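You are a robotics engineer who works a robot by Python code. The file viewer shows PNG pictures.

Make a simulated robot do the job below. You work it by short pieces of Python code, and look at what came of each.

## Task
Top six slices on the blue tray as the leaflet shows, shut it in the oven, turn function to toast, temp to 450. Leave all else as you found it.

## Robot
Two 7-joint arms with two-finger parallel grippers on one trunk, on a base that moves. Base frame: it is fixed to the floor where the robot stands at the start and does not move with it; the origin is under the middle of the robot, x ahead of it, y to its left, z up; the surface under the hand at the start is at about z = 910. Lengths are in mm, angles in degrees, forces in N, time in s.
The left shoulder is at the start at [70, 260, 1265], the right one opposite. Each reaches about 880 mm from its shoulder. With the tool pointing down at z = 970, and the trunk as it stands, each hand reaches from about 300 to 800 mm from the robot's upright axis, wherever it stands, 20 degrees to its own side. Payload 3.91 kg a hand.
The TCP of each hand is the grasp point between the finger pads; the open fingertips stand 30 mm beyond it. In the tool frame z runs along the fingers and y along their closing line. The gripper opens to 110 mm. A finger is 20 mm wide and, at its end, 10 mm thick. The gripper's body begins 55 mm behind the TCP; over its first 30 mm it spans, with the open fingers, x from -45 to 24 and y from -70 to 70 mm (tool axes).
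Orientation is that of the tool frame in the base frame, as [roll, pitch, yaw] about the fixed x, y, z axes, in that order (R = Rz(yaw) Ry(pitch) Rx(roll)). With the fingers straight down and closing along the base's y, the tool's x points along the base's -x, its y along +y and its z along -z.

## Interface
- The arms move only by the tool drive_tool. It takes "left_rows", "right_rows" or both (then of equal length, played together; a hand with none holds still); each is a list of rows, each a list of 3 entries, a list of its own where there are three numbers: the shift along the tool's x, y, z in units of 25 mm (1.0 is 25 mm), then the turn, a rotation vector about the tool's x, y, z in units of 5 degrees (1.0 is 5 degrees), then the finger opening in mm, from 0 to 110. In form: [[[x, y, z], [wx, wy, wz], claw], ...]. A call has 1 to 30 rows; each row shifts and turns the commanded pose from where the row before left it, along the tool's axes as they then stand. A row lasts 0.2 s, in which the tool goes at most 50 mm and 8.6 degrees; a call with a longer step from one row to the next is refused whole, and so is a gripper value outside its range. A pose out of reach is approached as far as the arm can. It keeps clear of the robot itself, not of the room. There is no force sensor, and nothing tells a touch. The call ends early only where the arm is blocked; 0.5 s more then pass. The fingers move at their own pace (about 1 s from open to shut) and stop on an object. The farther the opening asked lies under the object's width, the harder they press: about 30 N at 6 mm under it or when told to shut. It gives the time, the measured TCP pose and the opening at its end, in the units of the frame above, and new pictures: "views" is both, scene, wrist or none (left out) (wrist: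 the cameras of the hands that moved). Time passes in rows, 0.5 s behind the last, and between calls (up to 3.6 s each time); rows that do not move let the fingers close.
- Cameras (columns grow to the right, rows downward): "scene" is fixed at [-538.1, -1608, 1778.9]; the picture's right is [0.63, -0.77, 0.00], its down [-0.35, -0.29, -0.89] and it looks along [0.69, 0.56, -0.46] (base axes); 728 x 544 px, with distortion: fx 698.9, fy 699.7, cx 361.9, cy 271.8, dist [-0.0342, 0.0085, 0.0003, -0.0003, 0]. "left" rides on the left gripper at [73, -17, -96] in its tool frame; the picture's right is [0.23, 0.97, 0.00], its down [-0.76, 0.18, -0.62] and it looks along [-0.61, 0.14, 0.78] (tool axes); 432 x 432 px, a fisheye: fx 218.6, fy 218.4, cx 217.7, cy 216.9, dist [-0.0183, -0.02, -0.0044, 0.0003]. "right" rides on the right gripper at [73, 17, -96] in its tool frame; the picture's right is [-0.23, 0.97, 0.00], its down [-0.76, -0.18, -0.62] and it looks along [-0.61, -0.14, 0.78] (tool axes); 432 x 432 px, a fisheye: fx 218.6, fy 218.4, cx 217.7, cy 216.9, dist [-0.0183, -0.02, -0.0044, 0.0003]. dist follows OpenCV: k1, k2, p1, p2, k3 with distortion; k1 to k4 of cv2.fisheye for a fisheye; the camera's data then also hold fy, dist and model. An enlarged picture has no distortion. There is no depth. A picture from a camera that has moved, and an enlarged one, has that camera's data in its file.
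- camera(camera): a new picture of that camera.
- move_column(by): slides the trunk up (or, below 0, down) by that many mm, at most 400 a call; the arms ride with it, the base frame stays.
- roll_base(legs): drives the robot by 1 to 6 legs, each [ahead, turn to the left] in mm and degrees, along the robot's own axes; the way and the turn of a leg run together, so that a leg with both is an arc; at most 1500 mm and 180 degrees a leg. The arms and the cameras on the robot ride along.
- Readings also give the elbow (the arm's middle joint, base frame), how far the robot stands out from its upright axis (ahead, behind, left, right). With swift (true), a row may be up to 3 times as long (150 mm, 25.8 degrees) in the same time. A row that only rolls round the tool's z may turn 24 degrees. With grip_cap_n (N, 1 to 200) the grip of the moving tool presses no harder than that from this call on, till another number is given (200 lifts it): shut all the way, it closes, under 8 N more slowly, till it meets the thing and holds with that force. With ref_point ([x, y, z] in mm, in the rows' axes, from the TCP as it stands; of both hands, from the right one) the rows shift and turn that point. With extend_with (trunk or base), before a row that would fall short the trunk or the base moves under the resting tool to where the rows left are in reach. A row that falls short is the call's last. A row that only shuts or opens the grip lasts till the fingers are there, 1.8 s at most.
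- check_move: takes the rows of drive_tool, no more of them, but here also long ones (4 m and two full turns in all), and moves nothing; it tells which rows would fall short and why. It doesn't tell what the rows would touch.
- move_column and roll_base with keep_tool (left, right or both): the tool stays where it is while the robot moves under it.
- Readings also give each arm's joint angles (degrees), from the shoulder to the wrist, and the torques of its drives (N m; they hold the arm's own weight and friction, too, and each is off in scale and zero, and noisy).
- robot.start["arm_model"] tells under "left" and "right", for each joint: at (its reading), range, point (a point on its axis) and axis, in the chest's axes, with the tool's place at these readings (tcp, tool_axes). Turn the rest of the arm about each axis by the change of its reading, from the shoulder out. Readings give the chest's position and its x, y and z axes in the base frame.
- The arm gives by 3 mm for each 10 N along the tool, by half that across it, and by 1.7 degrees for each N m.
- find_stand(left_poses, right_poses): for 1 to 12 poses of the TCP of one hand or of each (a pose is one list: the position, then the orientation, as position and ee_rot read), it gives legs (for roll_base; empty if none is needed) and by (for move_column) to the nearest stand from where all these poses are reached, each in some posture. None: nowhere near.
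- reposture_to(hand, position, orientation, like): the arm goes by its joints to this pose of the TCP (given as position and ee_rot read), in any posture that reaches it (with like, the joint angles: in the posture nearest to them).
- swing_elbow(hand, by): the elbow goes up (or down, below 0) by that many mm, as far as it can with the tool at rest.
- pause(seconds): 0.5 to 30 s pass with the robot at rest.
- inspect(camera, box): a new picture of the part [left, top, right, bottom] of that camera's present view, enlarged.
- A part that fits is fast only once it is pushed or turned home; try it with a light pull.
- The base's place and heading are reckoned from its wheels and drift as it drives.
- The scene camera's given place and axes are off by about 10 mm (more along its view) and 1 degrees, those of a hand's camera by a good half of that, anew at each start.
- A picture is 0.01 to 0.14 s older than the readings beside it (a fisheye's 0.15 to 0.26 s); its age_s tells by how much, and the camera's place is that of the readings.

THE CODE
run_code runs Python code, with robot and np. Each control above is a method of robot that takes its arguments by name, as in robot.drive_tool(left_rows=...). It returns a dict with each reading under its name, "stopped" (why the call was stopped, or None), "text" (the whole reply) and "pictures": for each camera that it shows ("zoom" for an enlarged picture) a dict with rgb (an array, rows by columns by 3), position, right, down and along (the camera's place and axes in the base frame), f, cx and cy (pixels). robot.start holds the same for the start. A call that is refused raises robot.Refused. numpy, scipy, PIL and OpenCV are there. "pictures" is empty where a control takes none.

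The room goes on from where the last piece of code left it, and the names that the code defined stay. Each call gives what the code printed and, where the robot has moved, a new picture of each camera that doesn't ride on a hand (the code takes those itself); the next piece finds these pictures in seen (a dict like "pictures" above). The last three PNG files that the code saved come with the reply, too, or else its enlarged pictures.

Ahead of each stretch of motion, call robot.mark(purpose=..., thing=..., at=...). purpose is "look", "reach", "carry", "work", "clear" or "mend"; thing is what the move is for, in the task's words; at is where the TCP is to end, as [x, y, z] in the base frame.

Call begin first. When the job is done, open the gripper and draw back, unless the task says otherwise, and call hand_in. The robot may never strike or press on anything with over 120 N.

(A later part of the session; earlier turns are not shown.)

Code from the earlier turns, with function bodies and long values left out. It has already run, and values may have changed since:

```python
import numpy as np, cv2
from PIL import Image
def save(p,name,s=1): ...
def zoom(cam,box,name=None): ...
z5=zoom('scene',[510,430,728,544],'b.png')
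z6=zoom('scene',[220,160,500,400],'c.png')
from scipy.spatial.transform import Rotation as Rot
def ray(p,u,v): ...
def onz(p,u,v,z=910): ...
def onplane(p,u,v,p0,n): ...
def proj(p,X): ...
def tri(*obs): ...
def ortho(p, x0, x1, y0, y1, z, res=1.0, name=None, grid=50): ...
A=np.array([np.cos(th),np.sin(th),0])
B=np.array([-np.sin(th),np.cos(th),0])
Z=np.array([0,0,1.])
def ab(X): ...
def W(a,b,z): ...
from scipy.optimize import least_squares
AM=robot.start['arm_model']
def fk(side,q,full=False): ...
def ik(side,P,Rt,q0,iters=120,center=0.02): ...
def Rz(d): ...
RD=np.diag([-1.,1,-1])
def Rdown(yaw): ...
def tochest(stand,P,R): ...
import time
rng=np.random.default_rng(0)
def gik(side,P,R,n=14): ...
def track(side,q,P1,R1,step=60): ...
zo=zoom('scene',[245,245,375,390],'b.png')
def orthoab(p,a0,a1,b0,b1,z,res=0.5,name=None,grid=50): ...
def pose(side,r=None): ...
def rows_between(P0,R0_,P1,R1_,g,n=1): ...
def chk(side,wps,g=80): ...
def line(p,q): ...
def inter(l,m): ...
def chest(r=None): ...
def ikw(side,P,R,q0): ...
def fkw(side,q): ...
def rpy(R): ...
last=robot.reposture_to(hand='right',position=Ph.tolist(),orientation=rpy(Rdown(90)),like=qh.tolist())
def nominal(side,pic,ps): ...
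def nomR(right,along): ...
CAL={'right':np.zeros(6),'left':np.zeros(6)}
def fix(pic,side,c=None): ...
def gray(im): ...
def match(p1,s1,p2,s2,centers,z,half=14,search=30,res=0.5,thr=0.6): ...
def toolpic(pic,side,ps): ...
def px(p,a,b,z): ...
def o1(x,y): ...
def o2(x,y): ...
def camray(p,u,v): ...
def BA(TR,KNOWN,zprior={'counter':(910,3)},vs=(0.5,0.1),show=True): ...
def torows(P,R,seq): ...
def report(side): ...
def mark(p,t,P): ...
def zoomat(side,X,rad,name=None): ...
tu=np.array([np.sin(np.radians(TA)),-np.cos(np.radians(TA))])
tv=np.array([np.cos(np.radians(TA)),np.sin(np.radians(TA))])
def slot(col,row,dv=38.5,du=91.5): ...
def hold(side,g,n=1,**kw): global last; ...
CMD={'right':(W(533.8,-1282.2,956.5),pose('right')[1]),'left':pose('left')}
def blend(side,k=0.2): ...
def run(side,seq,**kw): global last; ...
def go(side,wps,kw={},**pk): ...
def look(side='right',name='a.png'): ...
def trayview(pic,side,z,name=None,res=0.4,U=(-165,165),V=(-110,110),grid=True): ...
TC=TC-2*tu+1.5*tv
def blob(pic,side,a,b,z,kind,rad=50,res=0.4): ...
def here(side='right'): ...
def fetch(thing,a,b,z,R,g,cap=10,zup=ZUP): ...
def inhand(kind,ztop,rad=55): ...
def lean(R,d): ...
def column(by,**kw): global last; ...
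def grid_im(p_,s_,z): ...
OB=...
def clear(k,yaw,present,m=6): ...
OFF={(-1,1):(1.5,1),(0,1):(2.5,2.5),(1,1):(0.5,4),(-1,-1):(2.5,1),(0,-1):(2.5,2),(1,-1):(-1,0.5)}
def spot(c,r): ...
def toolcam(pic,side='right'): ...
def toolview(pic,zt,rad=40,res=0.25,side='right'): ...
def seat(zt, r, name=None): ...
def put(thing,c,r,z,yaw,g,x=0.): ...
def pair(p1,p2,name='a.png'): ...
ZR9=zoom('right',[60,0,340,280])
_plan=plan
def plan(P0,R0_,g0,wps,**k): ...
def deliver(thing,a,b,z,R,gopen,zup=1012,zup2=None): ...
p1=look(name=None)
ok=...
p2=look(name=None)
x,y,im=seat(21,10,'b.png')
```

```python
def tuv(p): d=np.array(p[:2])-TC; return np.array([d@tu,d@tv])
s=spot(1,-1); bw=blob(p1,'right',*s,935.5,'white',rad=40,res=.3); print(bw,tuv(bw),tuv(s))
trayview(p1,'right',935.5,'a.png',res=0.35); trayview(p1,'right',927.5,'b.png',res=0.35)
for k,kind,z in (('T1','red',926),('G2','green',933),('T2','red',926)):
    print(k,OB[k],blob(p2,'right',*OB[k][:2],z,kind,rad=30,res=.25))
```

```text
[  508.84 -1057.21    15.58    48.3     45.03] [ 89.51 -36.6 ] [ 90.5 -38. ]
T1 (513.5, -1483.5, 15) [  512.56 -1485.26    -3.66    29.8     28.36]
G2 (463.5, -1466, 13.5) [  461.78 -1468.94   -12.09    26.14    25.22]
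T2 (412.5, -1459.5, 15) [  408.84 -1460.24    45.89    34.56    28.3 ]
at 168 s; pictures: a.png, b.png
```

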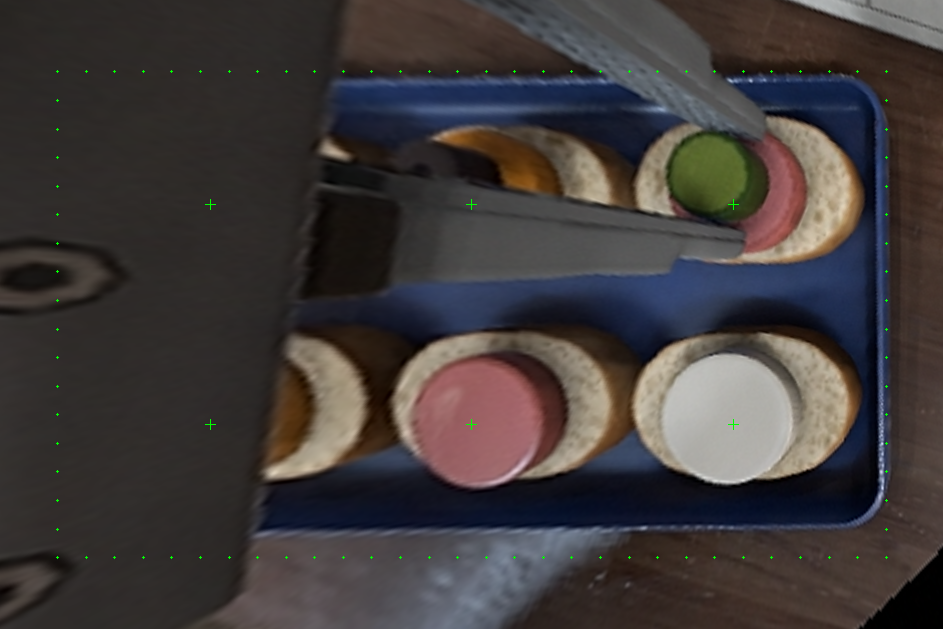

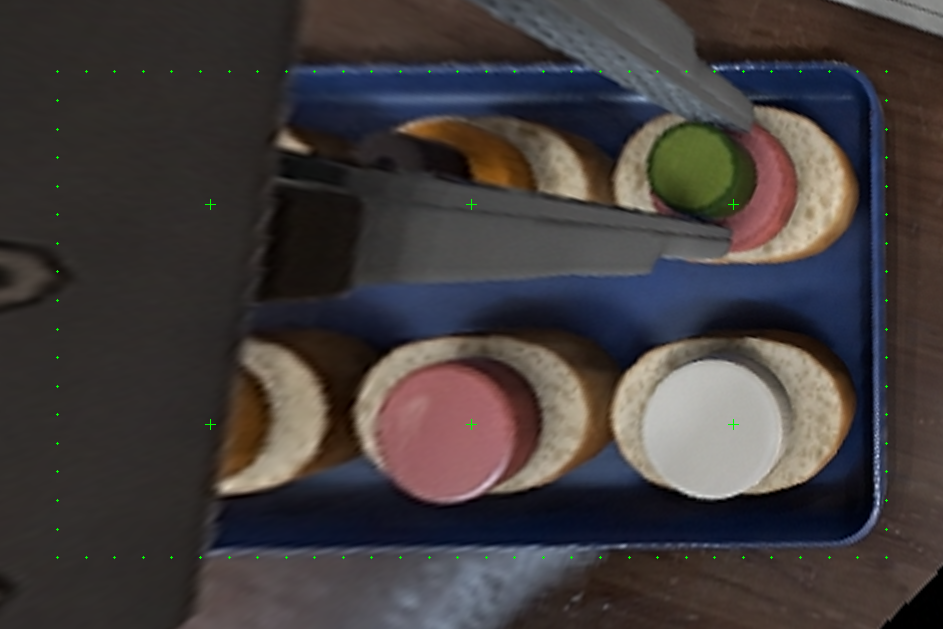

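```python
ok=put('olive',1,-1,968.5,92,33,0.7)
p1=look(name=None)
if ok: ok=fetch('tomato half',512.5,-1484,952.5,Rdown(110),43,cap=8,zup=1012)
p2=look(name=None)
zz=zoom('right',[175,155,275,255]); Image.fromarray(toolview(zz,29)).save('b.png')
pair(p1,p2)
```

```text
right t 170.9 ab [  508.6 -1059.2   968.1] yaw 91.7 tz [ 0.  0. -1.] grip 21.1 q [  91.   18. -115.   88.  -65.    2.   86.] stop None
right t 171.4 ab [  508.7 -1056.9   967.3] yaw 91.8 tz [ 0.  0. -1.] grip 32.8 q [  91.   18. -115.   88.  -65.    2.   86.] stop None
right t 175.1 ab [  512.  -1484.4   953.5] yaw 109.9 tz [-0. -0. -1.] grip 42.7 q [  94.   71. -123.   91.  -61.    1.   18.] stop None
right t 176.6 ab [  510.3 -1485.1   952.8] yaw 110.1 tz [-0. -0. -1.] grip 29.5 q [  94.   71. -123.   92.  -61.    1.   17.] stop None
at 177 s; pictures: scene, b.png, a.png
```

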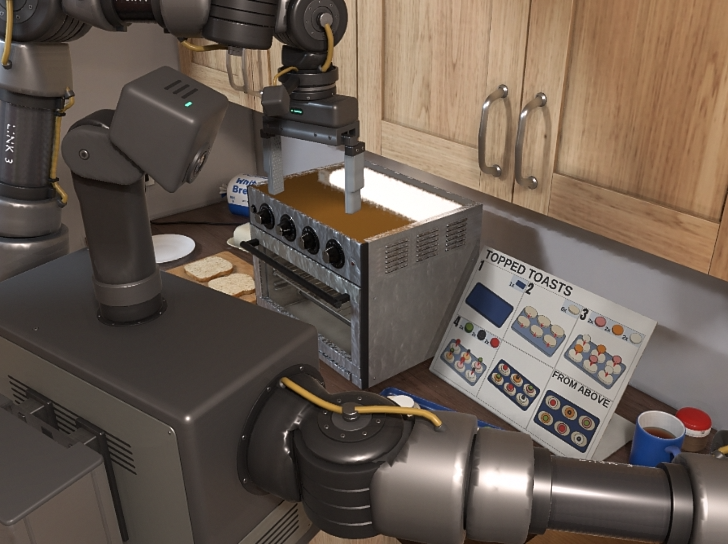

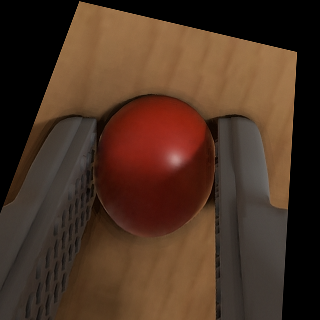

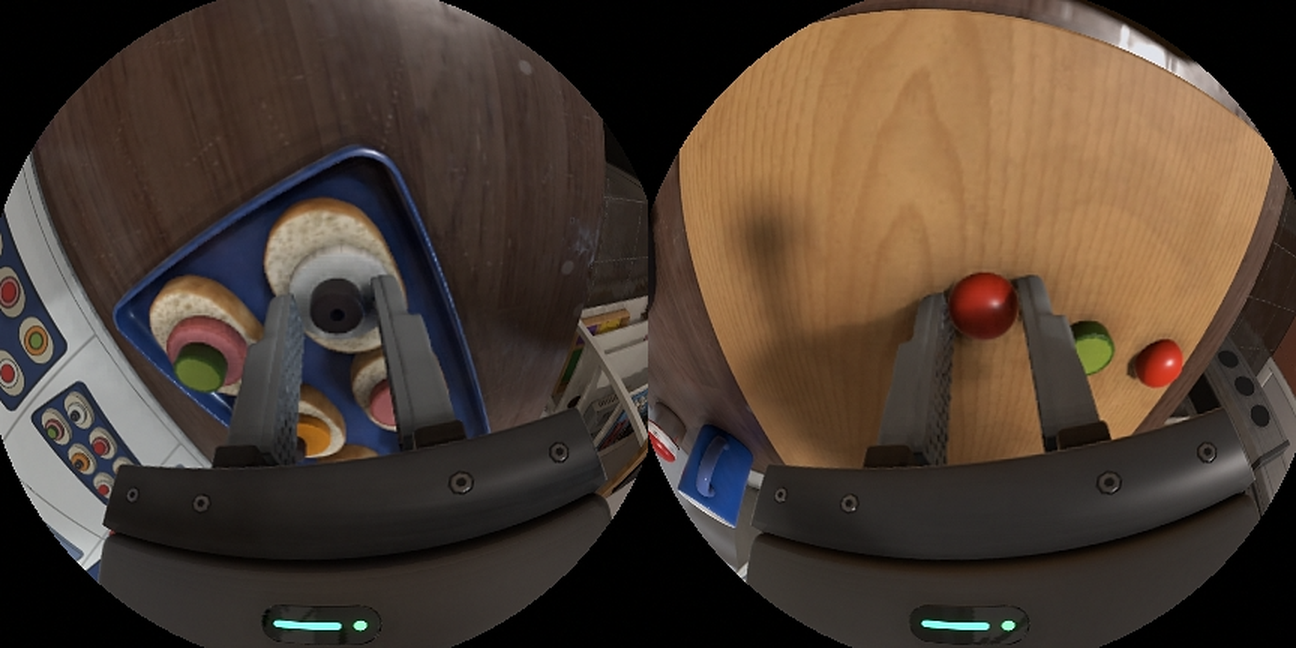

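```python
ok=put('tomato half',-1,1,967.5,102,42,1.0)
p1=look(name=None)
if ok:
    h=here(); r=chk('right',[(W(h[0],h[1],1012),Rdown(102)),(W(462.5,-1467,1012),Rdown(125)),(W(462.5,-1467,954),Rdown(125)),(W(462.5,-1467,1014),Rdown(125)),(W(*spot(-1,-1),1016),Rdown(102)),(W(411.5,-1459.5,1012),Rdown(100)),(W(411.5,-1459.5,952),Rdown(100))]); print(r['text'])
    if 'every row' in r['text']:
        ok=fetch('green slice',462.5,-1467,954,Rdown(125),39,cap=8,zup=1012)
p2=look(name=None); x,y,im=seat(21,13,'b.png'); print(x,y)
pair(p1,p2)
```

```text
right t 181.2 ab [ 528.  -862.3  969.5] yaw 102.0 tz [ 0.  0. -1.] grip 29.0 q [  85.  -22. -130.   26.  -66.   31.   62.] stop None
right t 182.0 ab [ 528.1 -860.4  969.2] yaw 102.0 tz [ 0.01  0.   -1.  ] grip 41.3 q [  85.  -22. -131.   26.  -66.   32.   62.] stop None
every row is in reach
right t 186.4 ab [  460.9 -1468.1   954. ] yaw 125.1 tz [ 0. -0. -1.] grip 39.1 q [  98.   75. -127.  105.  -62.   -5.   10.] stop None
right t 187.8 ab [  460.7 -1467.7   954. ] yaw 124.9 tz [-0. -0. -1.] grip 27.0 q [  98.   76. -127.  105.  -62.   -5.   10.] stop None
-2.25 -1.0
at 188 s; pictures: scene, b.png, a.png
```

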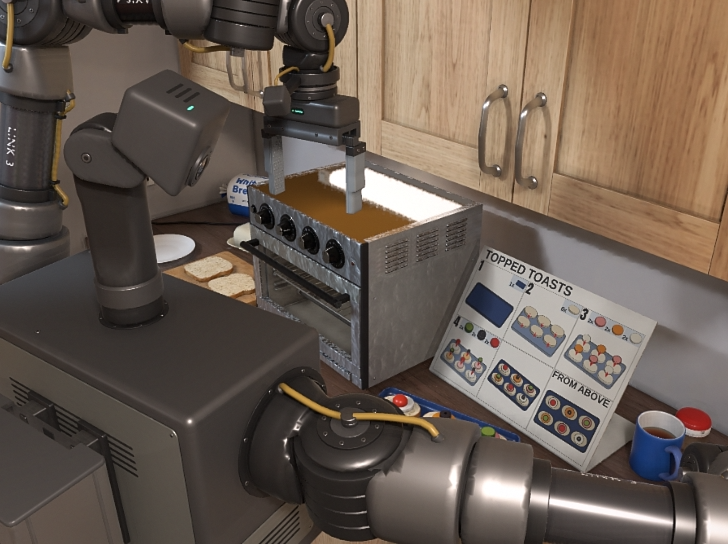

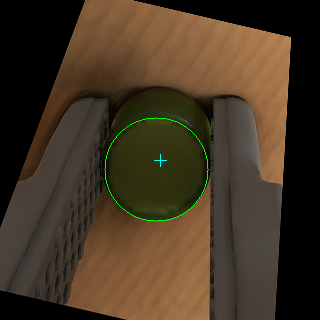

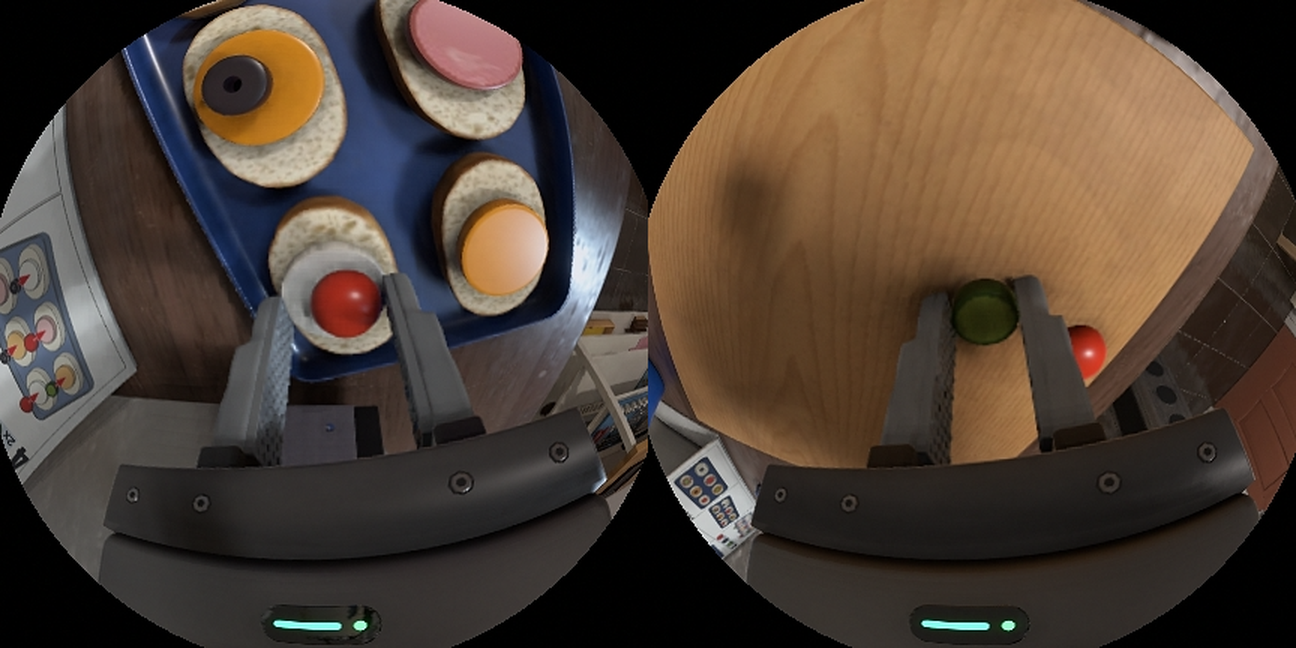

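```python
pT=p1
ok=put('green slice',-1,-1,968.5,102,39,-2)
p1=look(name=None)
ZR10=zoom('right',[60,0,340,280])
a_=trayview(pT,'right',935.5,res=0.35,U=(-150,60)); b_=trayview(pT,'right',947,res=0.35,U=(-150,60))
c_=trayview(ZR10,'right',935.5,res=0.35,U=(-150,60)); d_=trayview(ZR10,'right',947,res=0.35,U=(-150,60))
Image.fromarray(np.vstack([np.hstack([a_,b_]),np.hstack([c_,d_])])).save('c.png')
if ok: ok=fetch('tomato half',411.5,-1459.5,952.5,Rdown(100),43,cap=8,zup=1012)
p2=look(name=None)
zz=zoom('right',[175,155,275,255]); Image.fromarray(toolview(zz,29)).save('b.png')
pair(p1,p2)
```

```text
right t 192.2 ab [ 457.4 -890.2  968.3] yaw 101.8 tz [-0.  0. -1.] grip 26.9 q [  89.   -8. -114.   67.  -68.    8.   82.] stop None
right t 192.8 ab [ 457.3 -890.5  968.3] yaw 101.8 tz [-0.  0. -1.] grip 38.7 q [  89.   -8. -114.   67.  -68.    8.   82.] stop None
right t 197.1 ab [  410.5 -1461.9   953.8] yaw 99.9 tz [ 0.   -0.01 -1.  ] grip 42.7 q [  92.   81. -120.  115.  -64.  -11.   39.] stop None
right t 198.7 ab [  409.6 -1460.4   954.1] yaw 100.1 tz [ 0. -0. -1.] grip 28.8 q [  92.   81. -120.  115.  -64.  -11.   38.] stop None
at 199 s; pictures: scene, c.png, b.png, a.png
```

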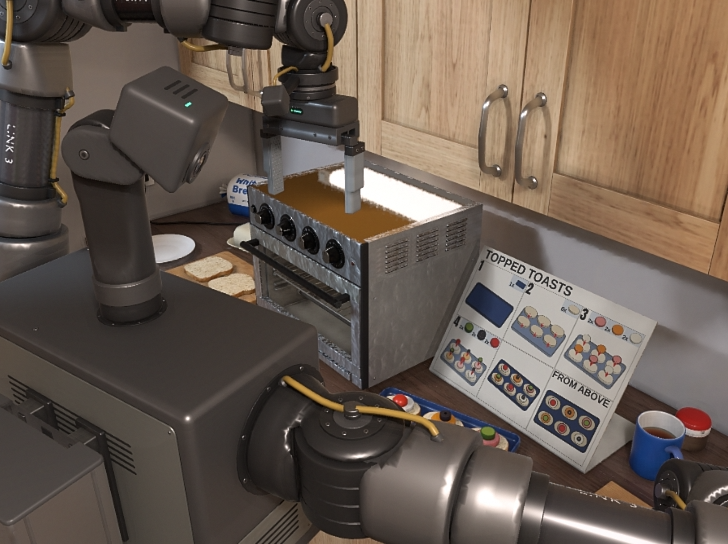

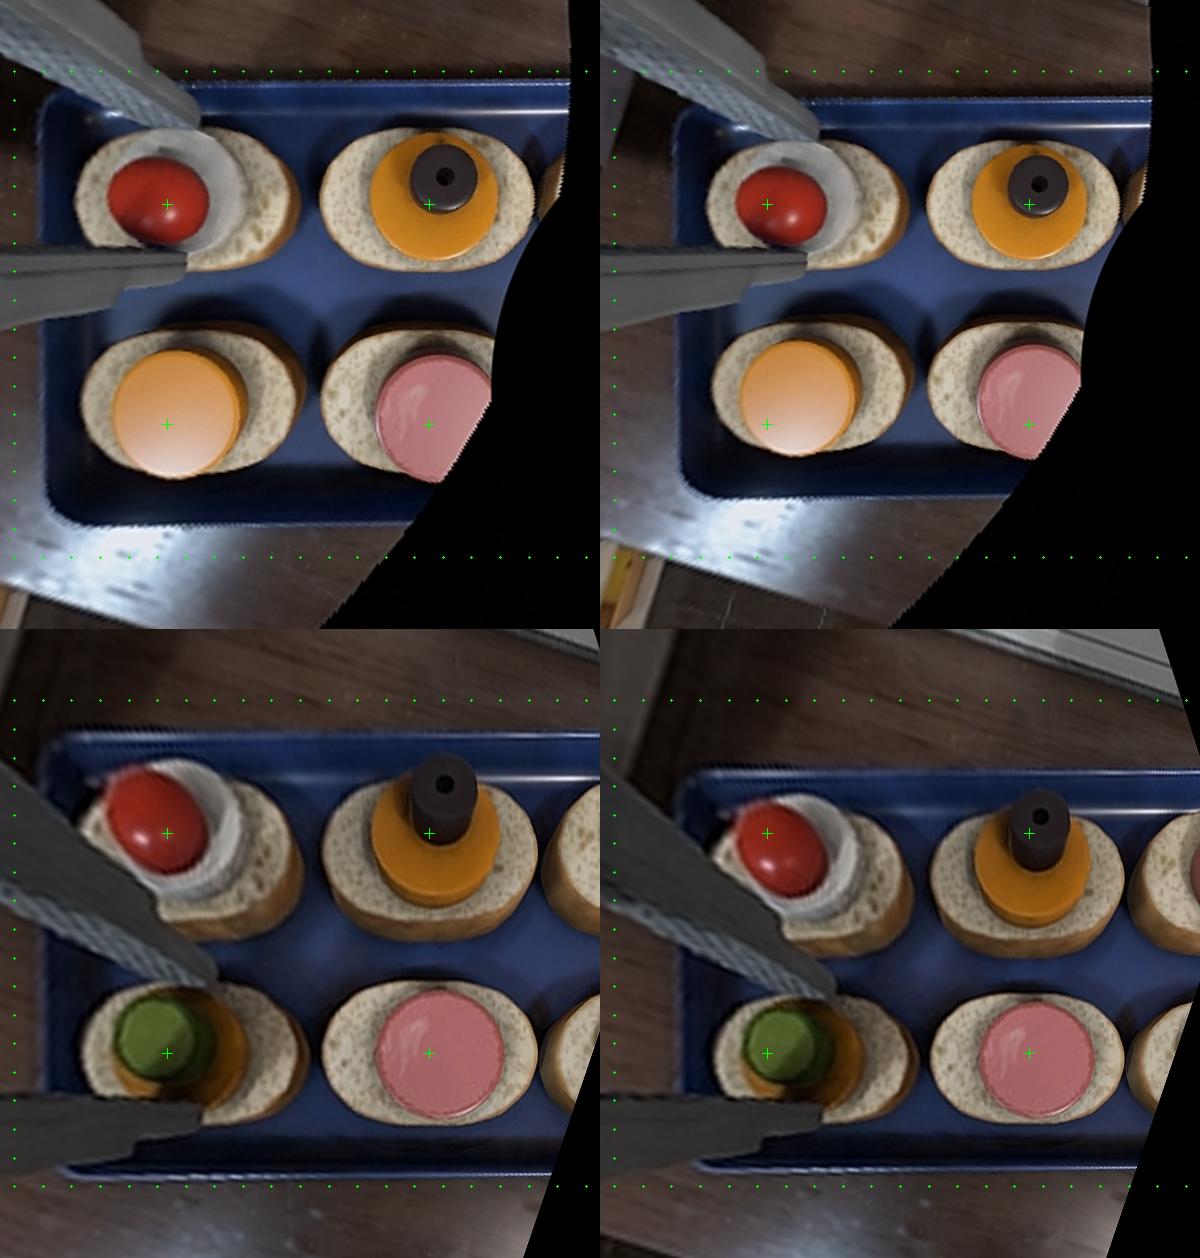

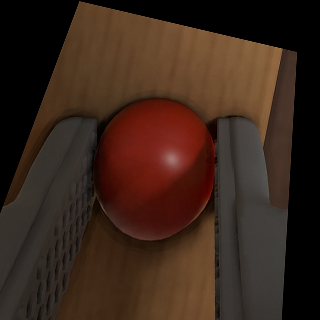

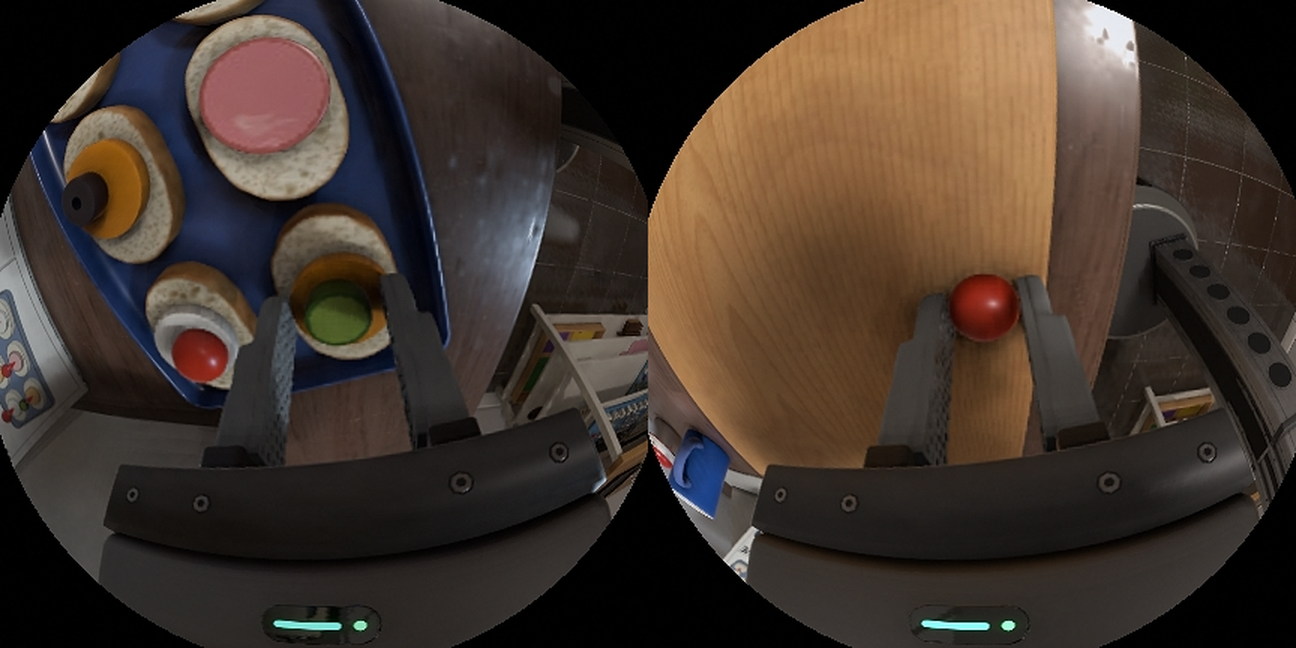

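```python
OFF[(0,-1)]=(3.2,0.8)
ok=put('tomato half',0,-1,967.5,102,43,0.5)
p1=look(name='a.png')
print(last['text'])
```

```text
right t 202.4 ab [ 482.6 -973.7  968.9] yaw 101.9 tz [ 0.  0. -1.] grip 28.6 q [  90.    6. -113.   80.  -67.    4.   80.] stop None
right t 203.1 ab [ 483.1 -974.4  969.3] yaw 101.9 tz [-0. -0. -1.] grip 42.8 q [  90.    6. -113.   80.  -67.    4.   80.] stop None
time: 203.1
left_position: [31.8, -1029.5, 1490.6]
left_ee_rot: [179.9, 0.0, -175.2]
left_grip_width: 109.7
left_joint angles: [169.6, -2.4, -114.1, 93.1, -42.0, 77.2, -155.6]
left_joint torques: [8.64, 8.6, 1.43, -10.36, 0.02, -0.03, -0.08]
left_elbow: [-152.0, -800.7, 1708.2]
right_position: [262.6, -1055.4, 969.3]
right_ee_rot: [179.9, 0.0, -90.5]
right_grip_width: 42.8
right_joint angles: [89.7, 5.6, -113.0, 79.8, -67.3, 3.7, 80.4]
right_joint torques: [18.1, -0.19, 4.47, -0.43, -0.24, 0.16, -0.04]
right_elbow: [182.6, -1257.7, 1325.5]
right joints allow a turn about the tool's z of: [100.0, -270.0]
trunk travel left (down, up): [-848.0, 92.0]
robot x, y, heading: [-287.7, -1025.3, 4.8]
stands out: [602.0, 284.0, 323.0, 343.0]
chest position: [-286.4, -1027.7, 1338.4]
chest axes: [[0.9964, 0.0843, 0.0004], [-0.0843, 0.9964, 0.0001], [-0.0004, -0.0001, 1.0]]
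at 203 s; pictures: scene, a.png
```

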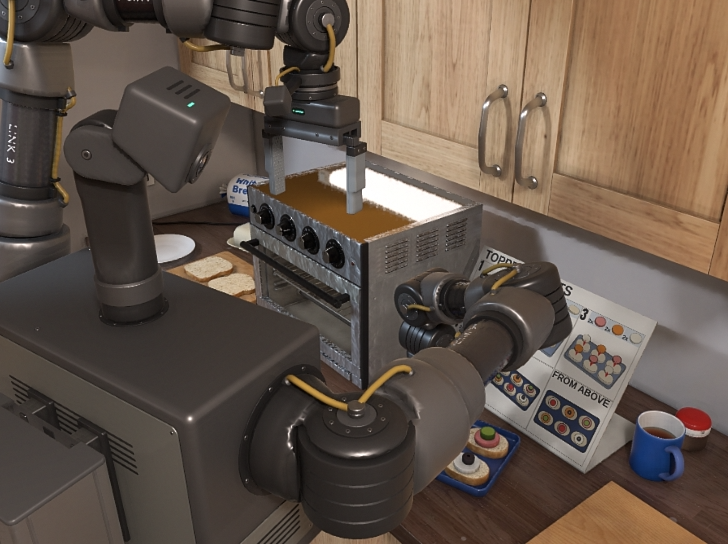

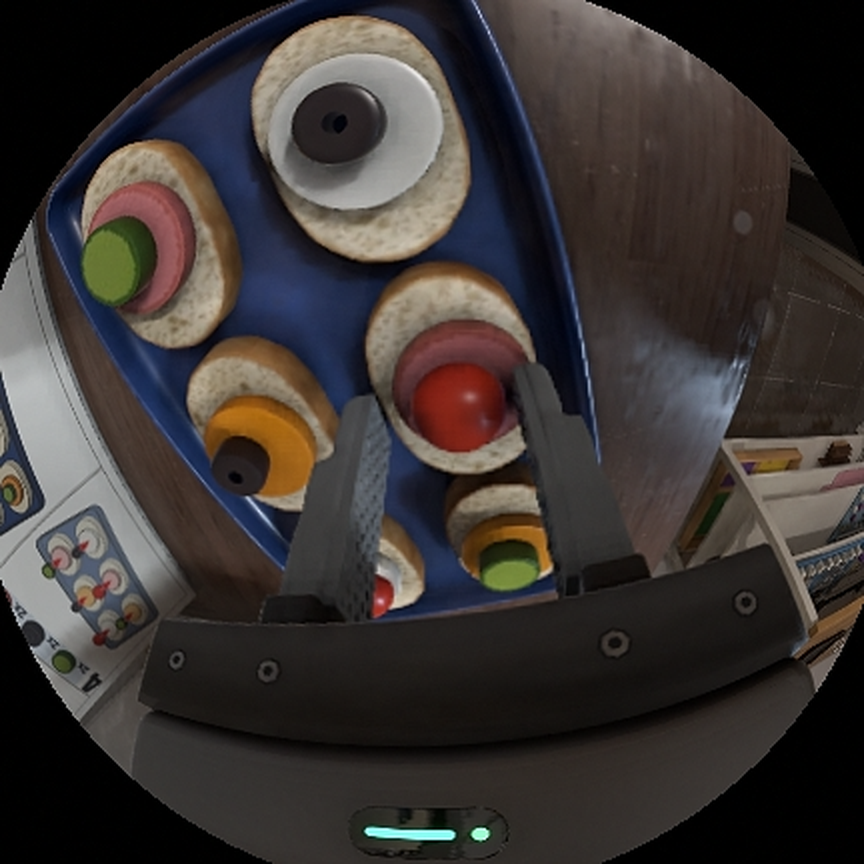

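```python
L3=look('left','a.png')
ZLo=zoom('left',[220,185,310,275],'b.png')
ZSo=zoom('scene',[235,175,395,395],'c.png')
print(ab(fix(L3,'left')['position']))
```

```text
[  182.48 -1029.62  1590.93]
at 203 s; pictures: a.png, b.png, c.png
```

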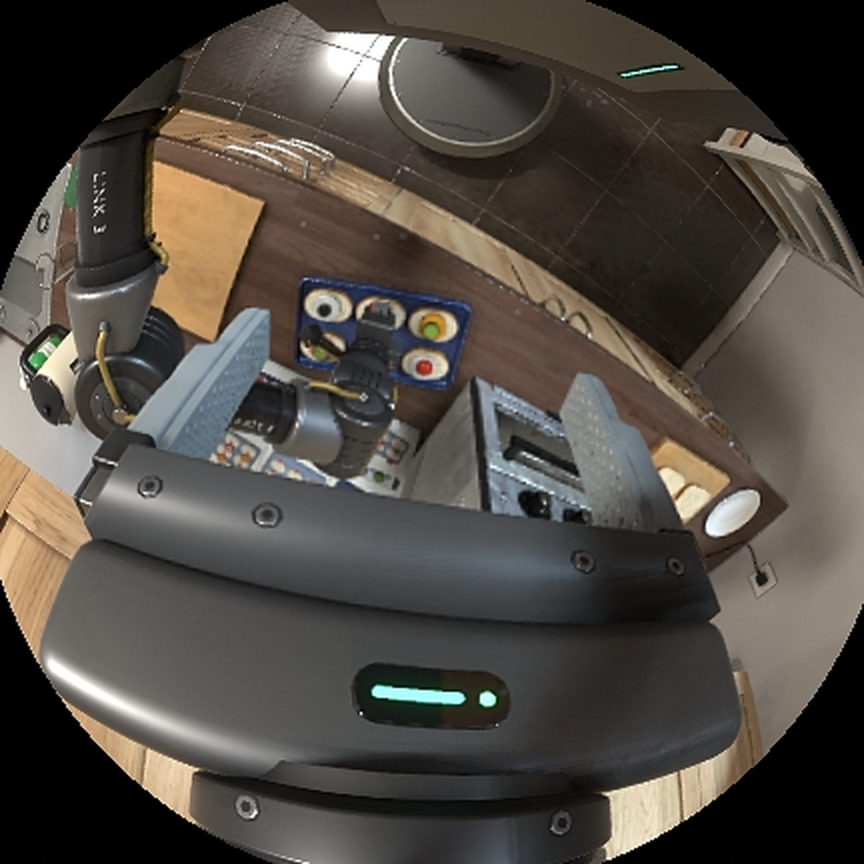

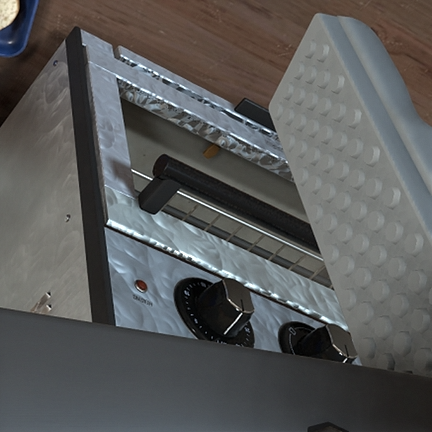

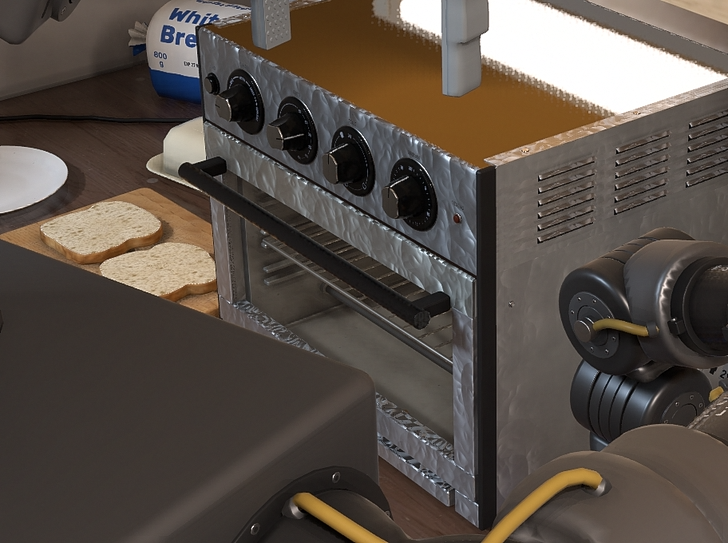

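```python
Pl,Rl=pose('left')
def TW(u,v,z): q=TC+u*tu+v*tv; return W(q[0],q[1],z)
KP=[(z5,361,405,W(626,-1283,937.5),1.5),(z5,526,519,W(628.5,-1369,929),1.5),(z5,337,324,W(679,-1236,921),2),(z5,543,453,W(696,-1345.3,908.5),1.5),
    (z5,248,490,W(535,-1282,937.5),2.5),
    (ZSo,443,93,Pl+Rl@np.array([10,-55,30]),1.5),(ZSo,268,49,Pl+Rl@np.array([10,55,30]),1.5)]
KT=[((ZSo,458,217),(ZLo,141,286)),((ZSo,512,304),(ZLo,68,217)),((ZSo,421,319),(ZLo,160,167)),((ZSo,390,202),(ZLo,238,309)),((zo,606,499),(ZLo,55,62))]
def fs(c):
    out=[c/np.array([10,10,20,1,1,1])]
    for p,u,v,X,s in KP:
        o,d=ray(fix(p,'right',c),u,v); e=X-o; out.append((e-d*(e@d))/s)
    for (p,u,v),(q,u2,v2) in KT:
        o,d=ray(fix(p,'right',c),u,v); o2,d2=ray(fix(q,'left'),u2,v2); n=np.cross(d,d2); out.append([(o-o2)@n/np.linalg.norm(n)/1.5])
    return np.concatenate(out)
s=least_squares(fs,np.zeros(6),loss='soft_l1'); CAL['scene']=s.x; print(s.x,fs(s.x))
for (p,u,v),(q,u2,v2) in KT:
    X,e=tri((fix(p,'scene'),u,v),(fix(q,'left'),u2,v2)); print(ab(X),e)
```

```text
[-30.19   2.63  -2.4    0.05   0.14   0.18] [-3.02  0.26 -0.12  0.05  0.14  0.18  0.71  0.28  0.82 -0.68 -0.05 -0.71
 -0.05  0.43  0.06  0.34 -0.75  0.26 -0.36  0.12 -0.32 -0.31  0.13 -0.38
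  0.07  0.08  0.27 -0.64 -0.7   0.56  3.35 -0.31]
[ 500.9  -750.58 1201.25] [0.5, 0.5]
[ 531.96 -777.45 1127.2 ] [0.5, 0.5]
[ 466.61 -749.26 1125.07] [0.4, 0.4]
[ 493.03 -678.44 1190.01] [2.5, 2.5]
[ 531.83 -778.88  942.91] [0.2, 0.2]
at 203 s; pictures: none, as the robot has not moved
```

```python
def front(pic,side,a,b0=-800,b1=-340,z0=890,z1=1270,res=0.5,name=None,grid=20):
    bs=np.arange(b1,b0,-res); zs=np.arange(z1,z0,-res); BB,ZZ=np.meshgrid(bs,zs)
    P=a*A+BB.ravel()[:,None]*B+ZZ.ravel()[:,None]*Z
    uv=proj(fix(pic,side),P).astype(np.float32)
    im=np.ascontiguousarray(cv2.remap(pic['rgb'].astype(np.uint8),uv[:,0].reshape(BB.shape),uv[:,1].reshape(BB.shape),cv2.INTER_CUBIC))
    if grid:
        for z in np.arange(np.ceil(z0/grid)*grid,z1,grid):
            r=int(round((z1-z)/res)); cv2.putText(im,str(int(z)),(2,r+4),0,0.38,(0,255,0),1)
            for b in np.arange(np.ceil(b0/grid)*grid,b1,grid): cv2.circle(im,(int(round((b1-b)/res)),r),1,(0,255,0),-1)
        for b in np.arange(np.ceil(b0/grid)*grid,b1,grid): cv2.putText(im,str(int(-b)),(int((b1-b)/res)-10,12),0,0.35,(0,255,0),1)
    if name: Image.fromarray(im).save(name)
    return im
front(z6,'scene',501,name='a.png'); front(ZLo,'left',501,name='b.png')
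orthoab(fix(z6,'scene'),300,700,-850,-300,907,0.6,'c.png',50)
# rack front bar: intersect the planes through it from both cameras
for nm,(p,uvs),(q,uv2) in (('rack',(zo,[(232,105),(516,286)]),(ZLo,[(135,171),(322,258)])),('handle',(ZSo,[(186,170),(421,319)]),(ZLo,[(160,167),(310,236)]))):
    pf=fix(p,'scene'); qf=fix(q,'left')
    o2,d1=ray(qf,*uv2[0]); _,d2=ray(qf,*uv2[1]); n=np.cross(d1,d2)
    print(nm,[ab(onplane(pf,u,v,o2,n)) for u,v in uvs])
```

```text
rack [array([ 535.08, -406.54, 1031.13]), array([ 531.01, -702.25, 1040.99])]
handle [array([ 459.75, -404.91, 1127.2 ]), array([ 468.29, -746.29, 1122.99])]
at 203 s; pictures: a.png, b.png, c.png
```

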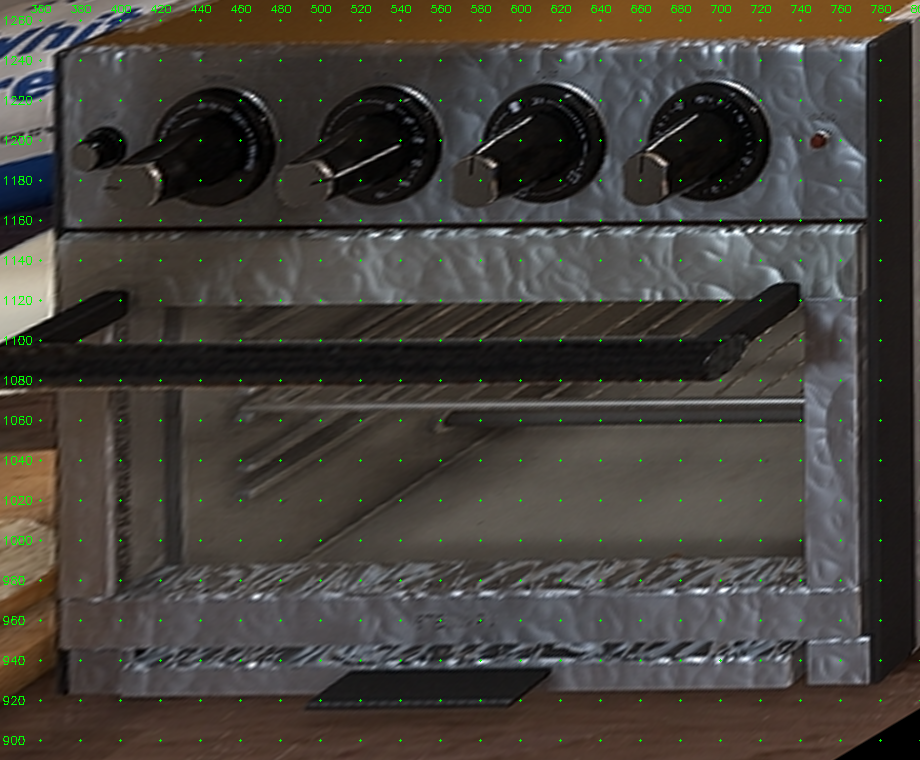

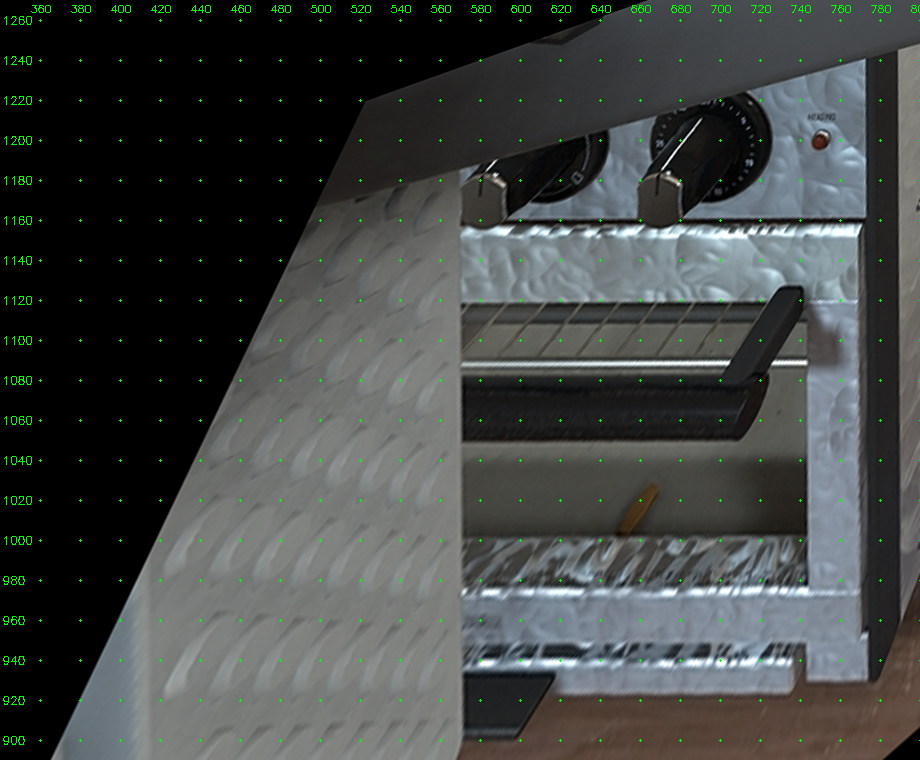

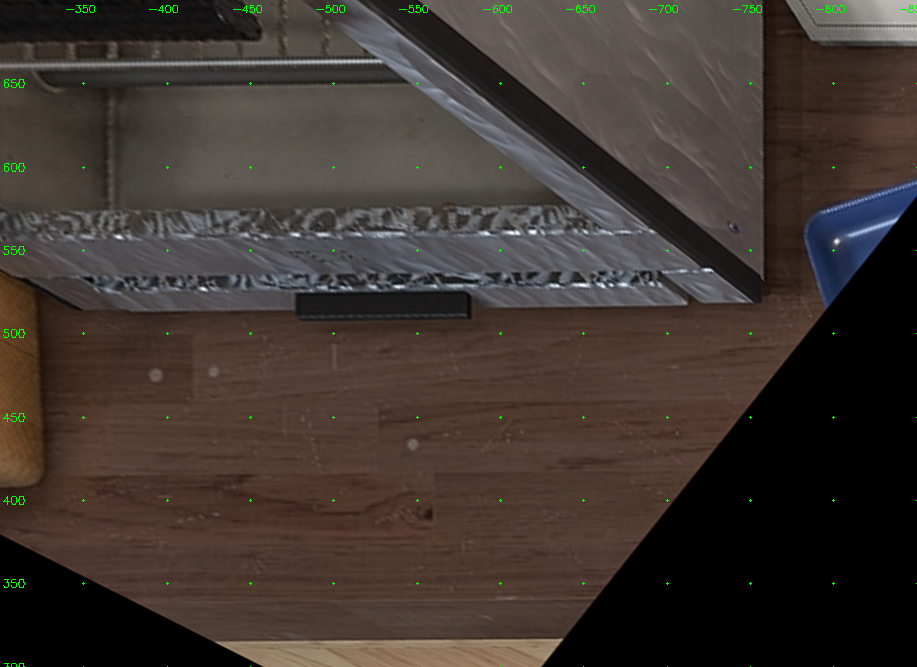

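```python
def bfk(side,Q):
    m=AM[side]; N=len(Q); R=np.tile(np.eye(3),(N,1,1)); t=np.zeros((N,3)); pts=[]; axs=[]
    for i in range(7):
        p=np.array(m['point'][i]); ax=np.array(m['axis'][i]); ax=ax/np.linalg.norm(ax)
        pts.append(R@p+t); axs.append(R@ax)
        an=np.radians(Q[:,i]-m['at'][i])[:,None,None]; K=np.array([[0,-ax[2],ax[1]],[ax[2],0,-ax[0]],[-ax[1],ax[0],0]])
        Ri=np.eye(3)+np.sin(an)*K+(1-np.cos(an))*(K@K)
        t=np.einsum('nij,nj->ni',R,p-Ri@p)+t; R=R@Ri
    return R@np.array(m['tcp'])+t,R@np.array(m['tool_axes']).T,np.stack(pts,1),np.stack(axs,1)
def bik(side,P,Rt,Q,iters=60,center=5.):
    rg=np.array(AM[side]['range']); mid=rg.mean(1); half=(rg[:,1]-rg[:,0])/2; Q=Q.copy()
    for it in range(iters):
        p,R,pts,axs=bfk(side,Q)
        e=np.concatenate([(P-p)/300,Rot.from_matrix(Rt@R.transpose(0,2,1)).as_rotvec()],1)
        J=np.concatenate([np.cross(axs,p[:,None]-pts)/300,axs],2).transpose(0,2,1)
        Jp=J.transpose(0,2,1)@np.linalg.inv(J@J.transpose(0,2,1)+5e-4*np.eye(6))
        dq=np.degrees(np.einsum('nij,nj->ni',Jp,e))
        if it<iters-6:
            g=-((Q-mid)/half)**7*center
            dq+=g-np.einsum('nij,nj->ni',Jp@J,g)
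        dq*=np.minimum(1,15/np.abs(dq).max(1,keepdims=True).clip(1e-9))
        Q=np.clip(Q+dq,rg[:,0]+.5,rg[:,1]-.5)
    p,R,pts,axs=bfk(side,Q)
    err=np.linalg.norm(P-p,axis=1)+np.degrees(Rot.from_matrix(Rt@R.transpose(0,2,1)).magnitude())*3
    return Q,err,np.minimum(Q-rg[:,0],rg[:,1]-Q).min(1),pts
def Rtilt(yaw,tau,roll=0):  # camera below/behind; tau from vertical towards 'yaw' direction
    return Rz(yaw-12.4)@Rot.from_euler('y',-tau,degrees=True).as_matrix()@RD@Rz(roll)
print(ab(Rtilt(0,50)[:,2]),ab(Rtilt(0,50)[:,0]))
def gripposes(c,yaw,zb,tau=50,v0=0,hw=143.3):
    # c: tray centre (a,b); zb: tray underside; lowest finger corner 6.5 above the underside at v0
    u=np.array([np.sin(np.radians(yaw)),-np.cos(np.radians(yaw))]); v=np.array([np.cos(np.radians(yaw)),np.sin(np.radians(yaw))]); R=Rtilt(yaw,tau); out={}
    for s_,sg in (('left',-1),('right',1)):
        q=np.array(c)+sg*hw*u+v0*v; out[s_]=(W(q[0],q[1],zb+6.5)-R@np.array([10,0,30.]),R)
    return out
KEY=[(TC,17.5,907),(TC-30*tv,15,1050),((400,-800),5,1050),((395,-572),0,1050),((545,-572),0,1042)]
def families(side,P,R,n=150):
    rg=np.array(AM[side]['range']); Q,e,m,pts=bik(side,P,R,rng.uniform(rg[:,0],rg[:,1],(n,7)),iters=70)
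    out=[]
    for i in np.argsort(-m):
        if e[i]<1.5 and all(np.abs(Q[i]-o[1]).max()>35 for o in out): out.append((m[i],Q[i],pts[i,3]))
    return out
np.set_printoptions(precision=0,suppress=True)
stand=(-170,-770,0,1330)
for k in (0,3,4):
    gp=gripposes(*KEY[k])
    for s_ in gp:
        print(k,s_,[(round(m),q,el) for m,q,el in families(s_,*tochest(stand,*gp[s_]))[:3]])
```

```text
[ 0.77  0.   -0.64] [-0.64 -0.   -0.77]
0 left [(15, array([ 52.,  -8., -81.,  65.,  -4., -86.,  96.]), array([ 367.,  180., -222.])), (13, array([ 58., -10., -80.,  59., -42., -82., 133.]), array([ 385.,  162., -188.])), (12, array([ 48., -11., -82.,  60.,  37., -83.,  58.]), array([ 344.,  158., -242.]))]
0 right [(65, array([ 60.,  45., -82.,  75., -19., -17.,  83.]), array([ 325., -503., -141.])), (52, array([ 43.,  39., -45.,  73., -32., -24.,  62.]), array([ 297., -479., -211.])), (41, array([ 33.,  25., -10.,  71., -43., -36.,  37.]), array([ 282., -413., -275.]))]
3 left [(17, array([ 60.,  60., -62., 127., -66., -53., 135.]), array([261., 575., -94.])), (17, array([ 19.,  12.,  -7., 127.,  56., -98., -44.]), array([ 219.,  337., -341.])), (17, array([  88.,   62., -102.,  127.,  -48.,  -52.,  137.]), array([276., 579., -14.]))]
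3 right [(11, array([  49.,    0.,  -68.,  104.,   -4., -104.,   71.]), array([ 364., -232., -239.])), (10, array([  58.,    1.,  -85.,  103.,   33., -105.,   53.]), array([ 393., -237., -199.])), (10, array([  42.,   -5.,  -51.,  103.,  -39., -105.,   89.]), array([ 336., -200., -264.]))]
4 left [(47, array([  86.,   49., -100.,   95.,  -37.,  -36.,  121.]), array([342., 524., -24.])), (36, array([ 65.,  48., -64.,  93., -48., -43., 107.]), array([ 325.,  521., -105.])), (31, array([ 35.,   8.,  16.,  93., -52., -75.,  38.]), array([ 310.,  322., -287.]))]
4 right [(19, array([ 63.,  -4., -60.,  69., -40., -76.,  99.]), array([ 411., -205., -157.])), (16, array([ 53.,  -7., -56.,  73.,   7., -80.,  49.]), array([ 378., -190., -210.])), (9, array([ 49., -14., -52.,  69.,  40., -76.,  13.]), array([ 355., -147., -224.]))]
at 203 s; pictures: none, as the robot has not moved
```

```python
import itertools
def Rdoor(pitch,roll):  # pointing at the oven, pitched down; roll +-90: jaws close up and down
    return Rtilt(0,90-pitch,roll)
HING=np.array([505,952.])
def handle(phi,b):
    d=np.array([-40,173.]); c,s=np.cos(np.radians(phi)),np.sin(np.radians(phi))
    return W(HING[0]+d[0]*c-d[1]*s,b,HING[1]+d[1]*c+d[0]*s)
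stands=list(itertools.product((-220,-170,-120),(-820,-770,-720),(-8,0,8,16),(1250,1340)))
def evalpath(side,poses,stands,q0):
    Q=np.tile(np.array(q0,float),(len(stands),1)); worst=np.full(len(stands),99.)
    for j,(P,R) in enumerate(poses):
        pr=[tochest(s,P,R) for s in stands]
        Q,e,m,pts=bik(side,np.array([p[0] for p in pr]),np.array([p[1] for p in pr]),Q,iters=50 if j==0 else 25)
        worst=np.minimum(worst,np.where(e<2,m,-e))
    return worst,Q
res={}
for s_,q0 in (('left',[52,0,-70,70,-10,-70,96]),('right',[60,30,-70,75,-15,-30,83])):
    res[s_],_=evalpath(s_,[gripposes(*k)[s_] for k in KEY],stands,q0)
w=np.minimum(res['left'],res['right'])
for i in np.argsort(-w)[:14]: print(stands[i],round(res['left'][i]),round(res['right'][i]))
```

```text
(-220, -770, -8, 1340) 13 0
(-170, -770, -8, 1340) 6 -3
(-220, -770, -8, 1250) 1 -23
(-220, -770, 0, 1340) 8 -26
(-220, -720, -8, 1250) -6 -29
(-170, -820, -8, 1340) 5 -29
(-220, -720, -8, 1340) 11 -32
(-220, -820, 0, 1340) 6 -45
(-220, -820, 8, 1340) 6 -47
(-170, -820, -8, 1250) -32 -59
(-220, -820, 0, 1250) 7 -60
(-220, -720, 0, 1340) -44 -70
(-220, -770, 0, 1250) 5 -78
(-220, -720, 0, 1250) 4 -83
at 203 s; pictures: none, as the robot has not moved
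```

```python
SEEDS=np.array([[52,0,-70,70,-10,-70,96],[60,30,-70,85,-15,-30,83],[30,10,-10,90,-30,-70,40],[80,40,-95,100,-40,-40,120],[40,-5,-50,100,20,-90,50]],float)
def best(side,P,R,stands):
    pr=[tochest(s,P,R) for s in stands]; n=len(stands); k=len(SEEDS)
    Q,e,m,pts=bik(side,np.repeat([p[0] for p in pr],k,0),np.repeat([p[1] for p in pr],k,0),np.tile(SEEDS,(n,1)),iters=45)
    sc=np.where(e<2,m,-e).reshape(n,k); return sc.max(1),Q.reshape(n,k,7)[np.arange(n),sc.argmax(1)]
t=time.time()
A0=(-240,-180,-120,-60); B0=(-900,-820,-740,-660,-580); H0=(-20,-10,0,10,20,30)
stands=list(itertools.product(A0,B0,H0,(1340,)))
def rate(keys): 
    return np.min([best(s_,*gripposes(*k)[s_],stands)[0] for k in keys for s_ in('left','right')],0).reshape(len(A0),len(B0),len(H0))
rp=rate([(TC,17.5,907),(TC-20*tv,17.5,1050)]); ri=rate([((400,-572),0,1050),((545,-572),0,1042)])
for i,a in enumerate(A0):
    for j,b in enumerate(B0): print(a,b,'pick',rp[i,j].clip(-9),'ins',ri[i,j].clip(-9))
print(time.time()-t)
```

```text
-240 -900 pick [-9. 14. 20. 15. -9. -9.] ins [-9. -9. -9.  5. 11. -9.]
-240 -820 pick [-9. 13. 17. -9. -9. -9.] ins [-9. -9.  3. 18. 11. -9.]
-240 -740 pick [-9. -5. -9. -9. -9. -9.] ins [-9. -9. 19. 17. 11. -9.]
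-240 -660 pick [-9. -9. -9. -9. -9. -9.] ins [-9. 14. 23. 18. 14. -9.]
-240 -580 pick [-9. -9. -9. -9. -9. -9.] ins [ 5. 22. 26. 21.  7. -9.]
-180 -900 pick [ 0.  5. 11. 18.  8. -9.] ins [-9. -9. -9. 12.  5. -9.]
-180 -820 pick [-9.  4. 11.  9. -9. -9.] ins [-9. -9. 11.  9.  2. -9.]
-180 -740 pick [-9.  6.  9. -9. -9. -9.] ins [-9.  9. 14.  8.  3. -9.]
-180 -660 pick [-9.  7. -9. -9. -9. -9.] ins [ 3. 10. 16. 10.  6.  3.]
-180 -580 pick [-9. -9. -9. -9. -9. -9.] ins [ 5. 13. 19. 13.  5. -9.]
-120 -900 pick [-9. -9.  2.  9. 14.  3.] ins [-9. -9.  2.  4. -9. -9.]
-120 -820 pick [-9. -9.  2.  9.  3. -9.] ins [-9.  2.  7. -2. -9. -9.]
-120 -740 pick [-9. -9.  4.  1. -9. -9.] ins [-9.  1.  6. -8. -9. -9.]
-120 -660 pick [-9.  2. -9. -9. -9. -9.] ins [-9. -6.  7.  2.  0. -9.]
-120 -580 pick [ 1. -9. -9. -9. -9. -9.] ins [-9.  3. 11.  4. -9. -9.]
-60 -900 pick [-9. -9. -9. -2.  7.  3.] ins [-9. -9.  3. -9. -9. -9.]
-60 -820 pick [-9. -9. -9. -3.  6. -9.] ins [-9. -9. -9. -9. -9. -9.]
-60 -740 pick [-9. -9. -9.  3. -9. -9.] ins [-9. -9. -9. -9. -9. -9.]
-60 -660 pick [-9. -9.  1. -9. -9. -9.] ins [-9. -9. -9. -9. -9. -9.]
-60 -580 pick [-9. -9. -9. -9. -9. -9.] ins [-9. -9.  1. -9. -9. -9.]
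3.3976590633392334
at 203 s; pictures: none, as the robot has not moved
```

```python
np.set_printoptions(precision=1,suppress=True)
zh=zoom('scene',[250,40,390,190]); zf_=fix(zh,'scene'); im=np.ascontiguousarray(zh['rgb'].astype(np.uint8))
Pl,Rl=pose('left')
def drawbox(im,pic,P,R,lo,hi,col):
    c=np.array([[x,y,z] for x in (lo[0],hi[0]) for y in (lo[1],hi[1]) for z in (lo[2],hi[2])]); uv=proj(pic,P+c@R.T)
    for i in range(8):
        for j in range(i+1,8):
            if bin(i^j).count('1')==1: cv2.line(im,tuple(uv[i].astype(int)),tuple(uv[j].astype(int)),col,1)
drawbox(im,zf_,Pl,Rl,(-45,-70,-85),(24,70,-55),(0,255,0))
cp=fix(L3,'left'); Rc=np.array([L3['right'],L3['down'],L3['along']]).T
drawbox(im,zf_,L3['position'],Rc,(-16,-16,-32),(16,16,0),(255,0,0))
Image.fromarray(im).save('a.png')
zoom('scene',[385,255,475,365],'b.png');
```

```text
at 203 s; pictures: a.png, b.png
```

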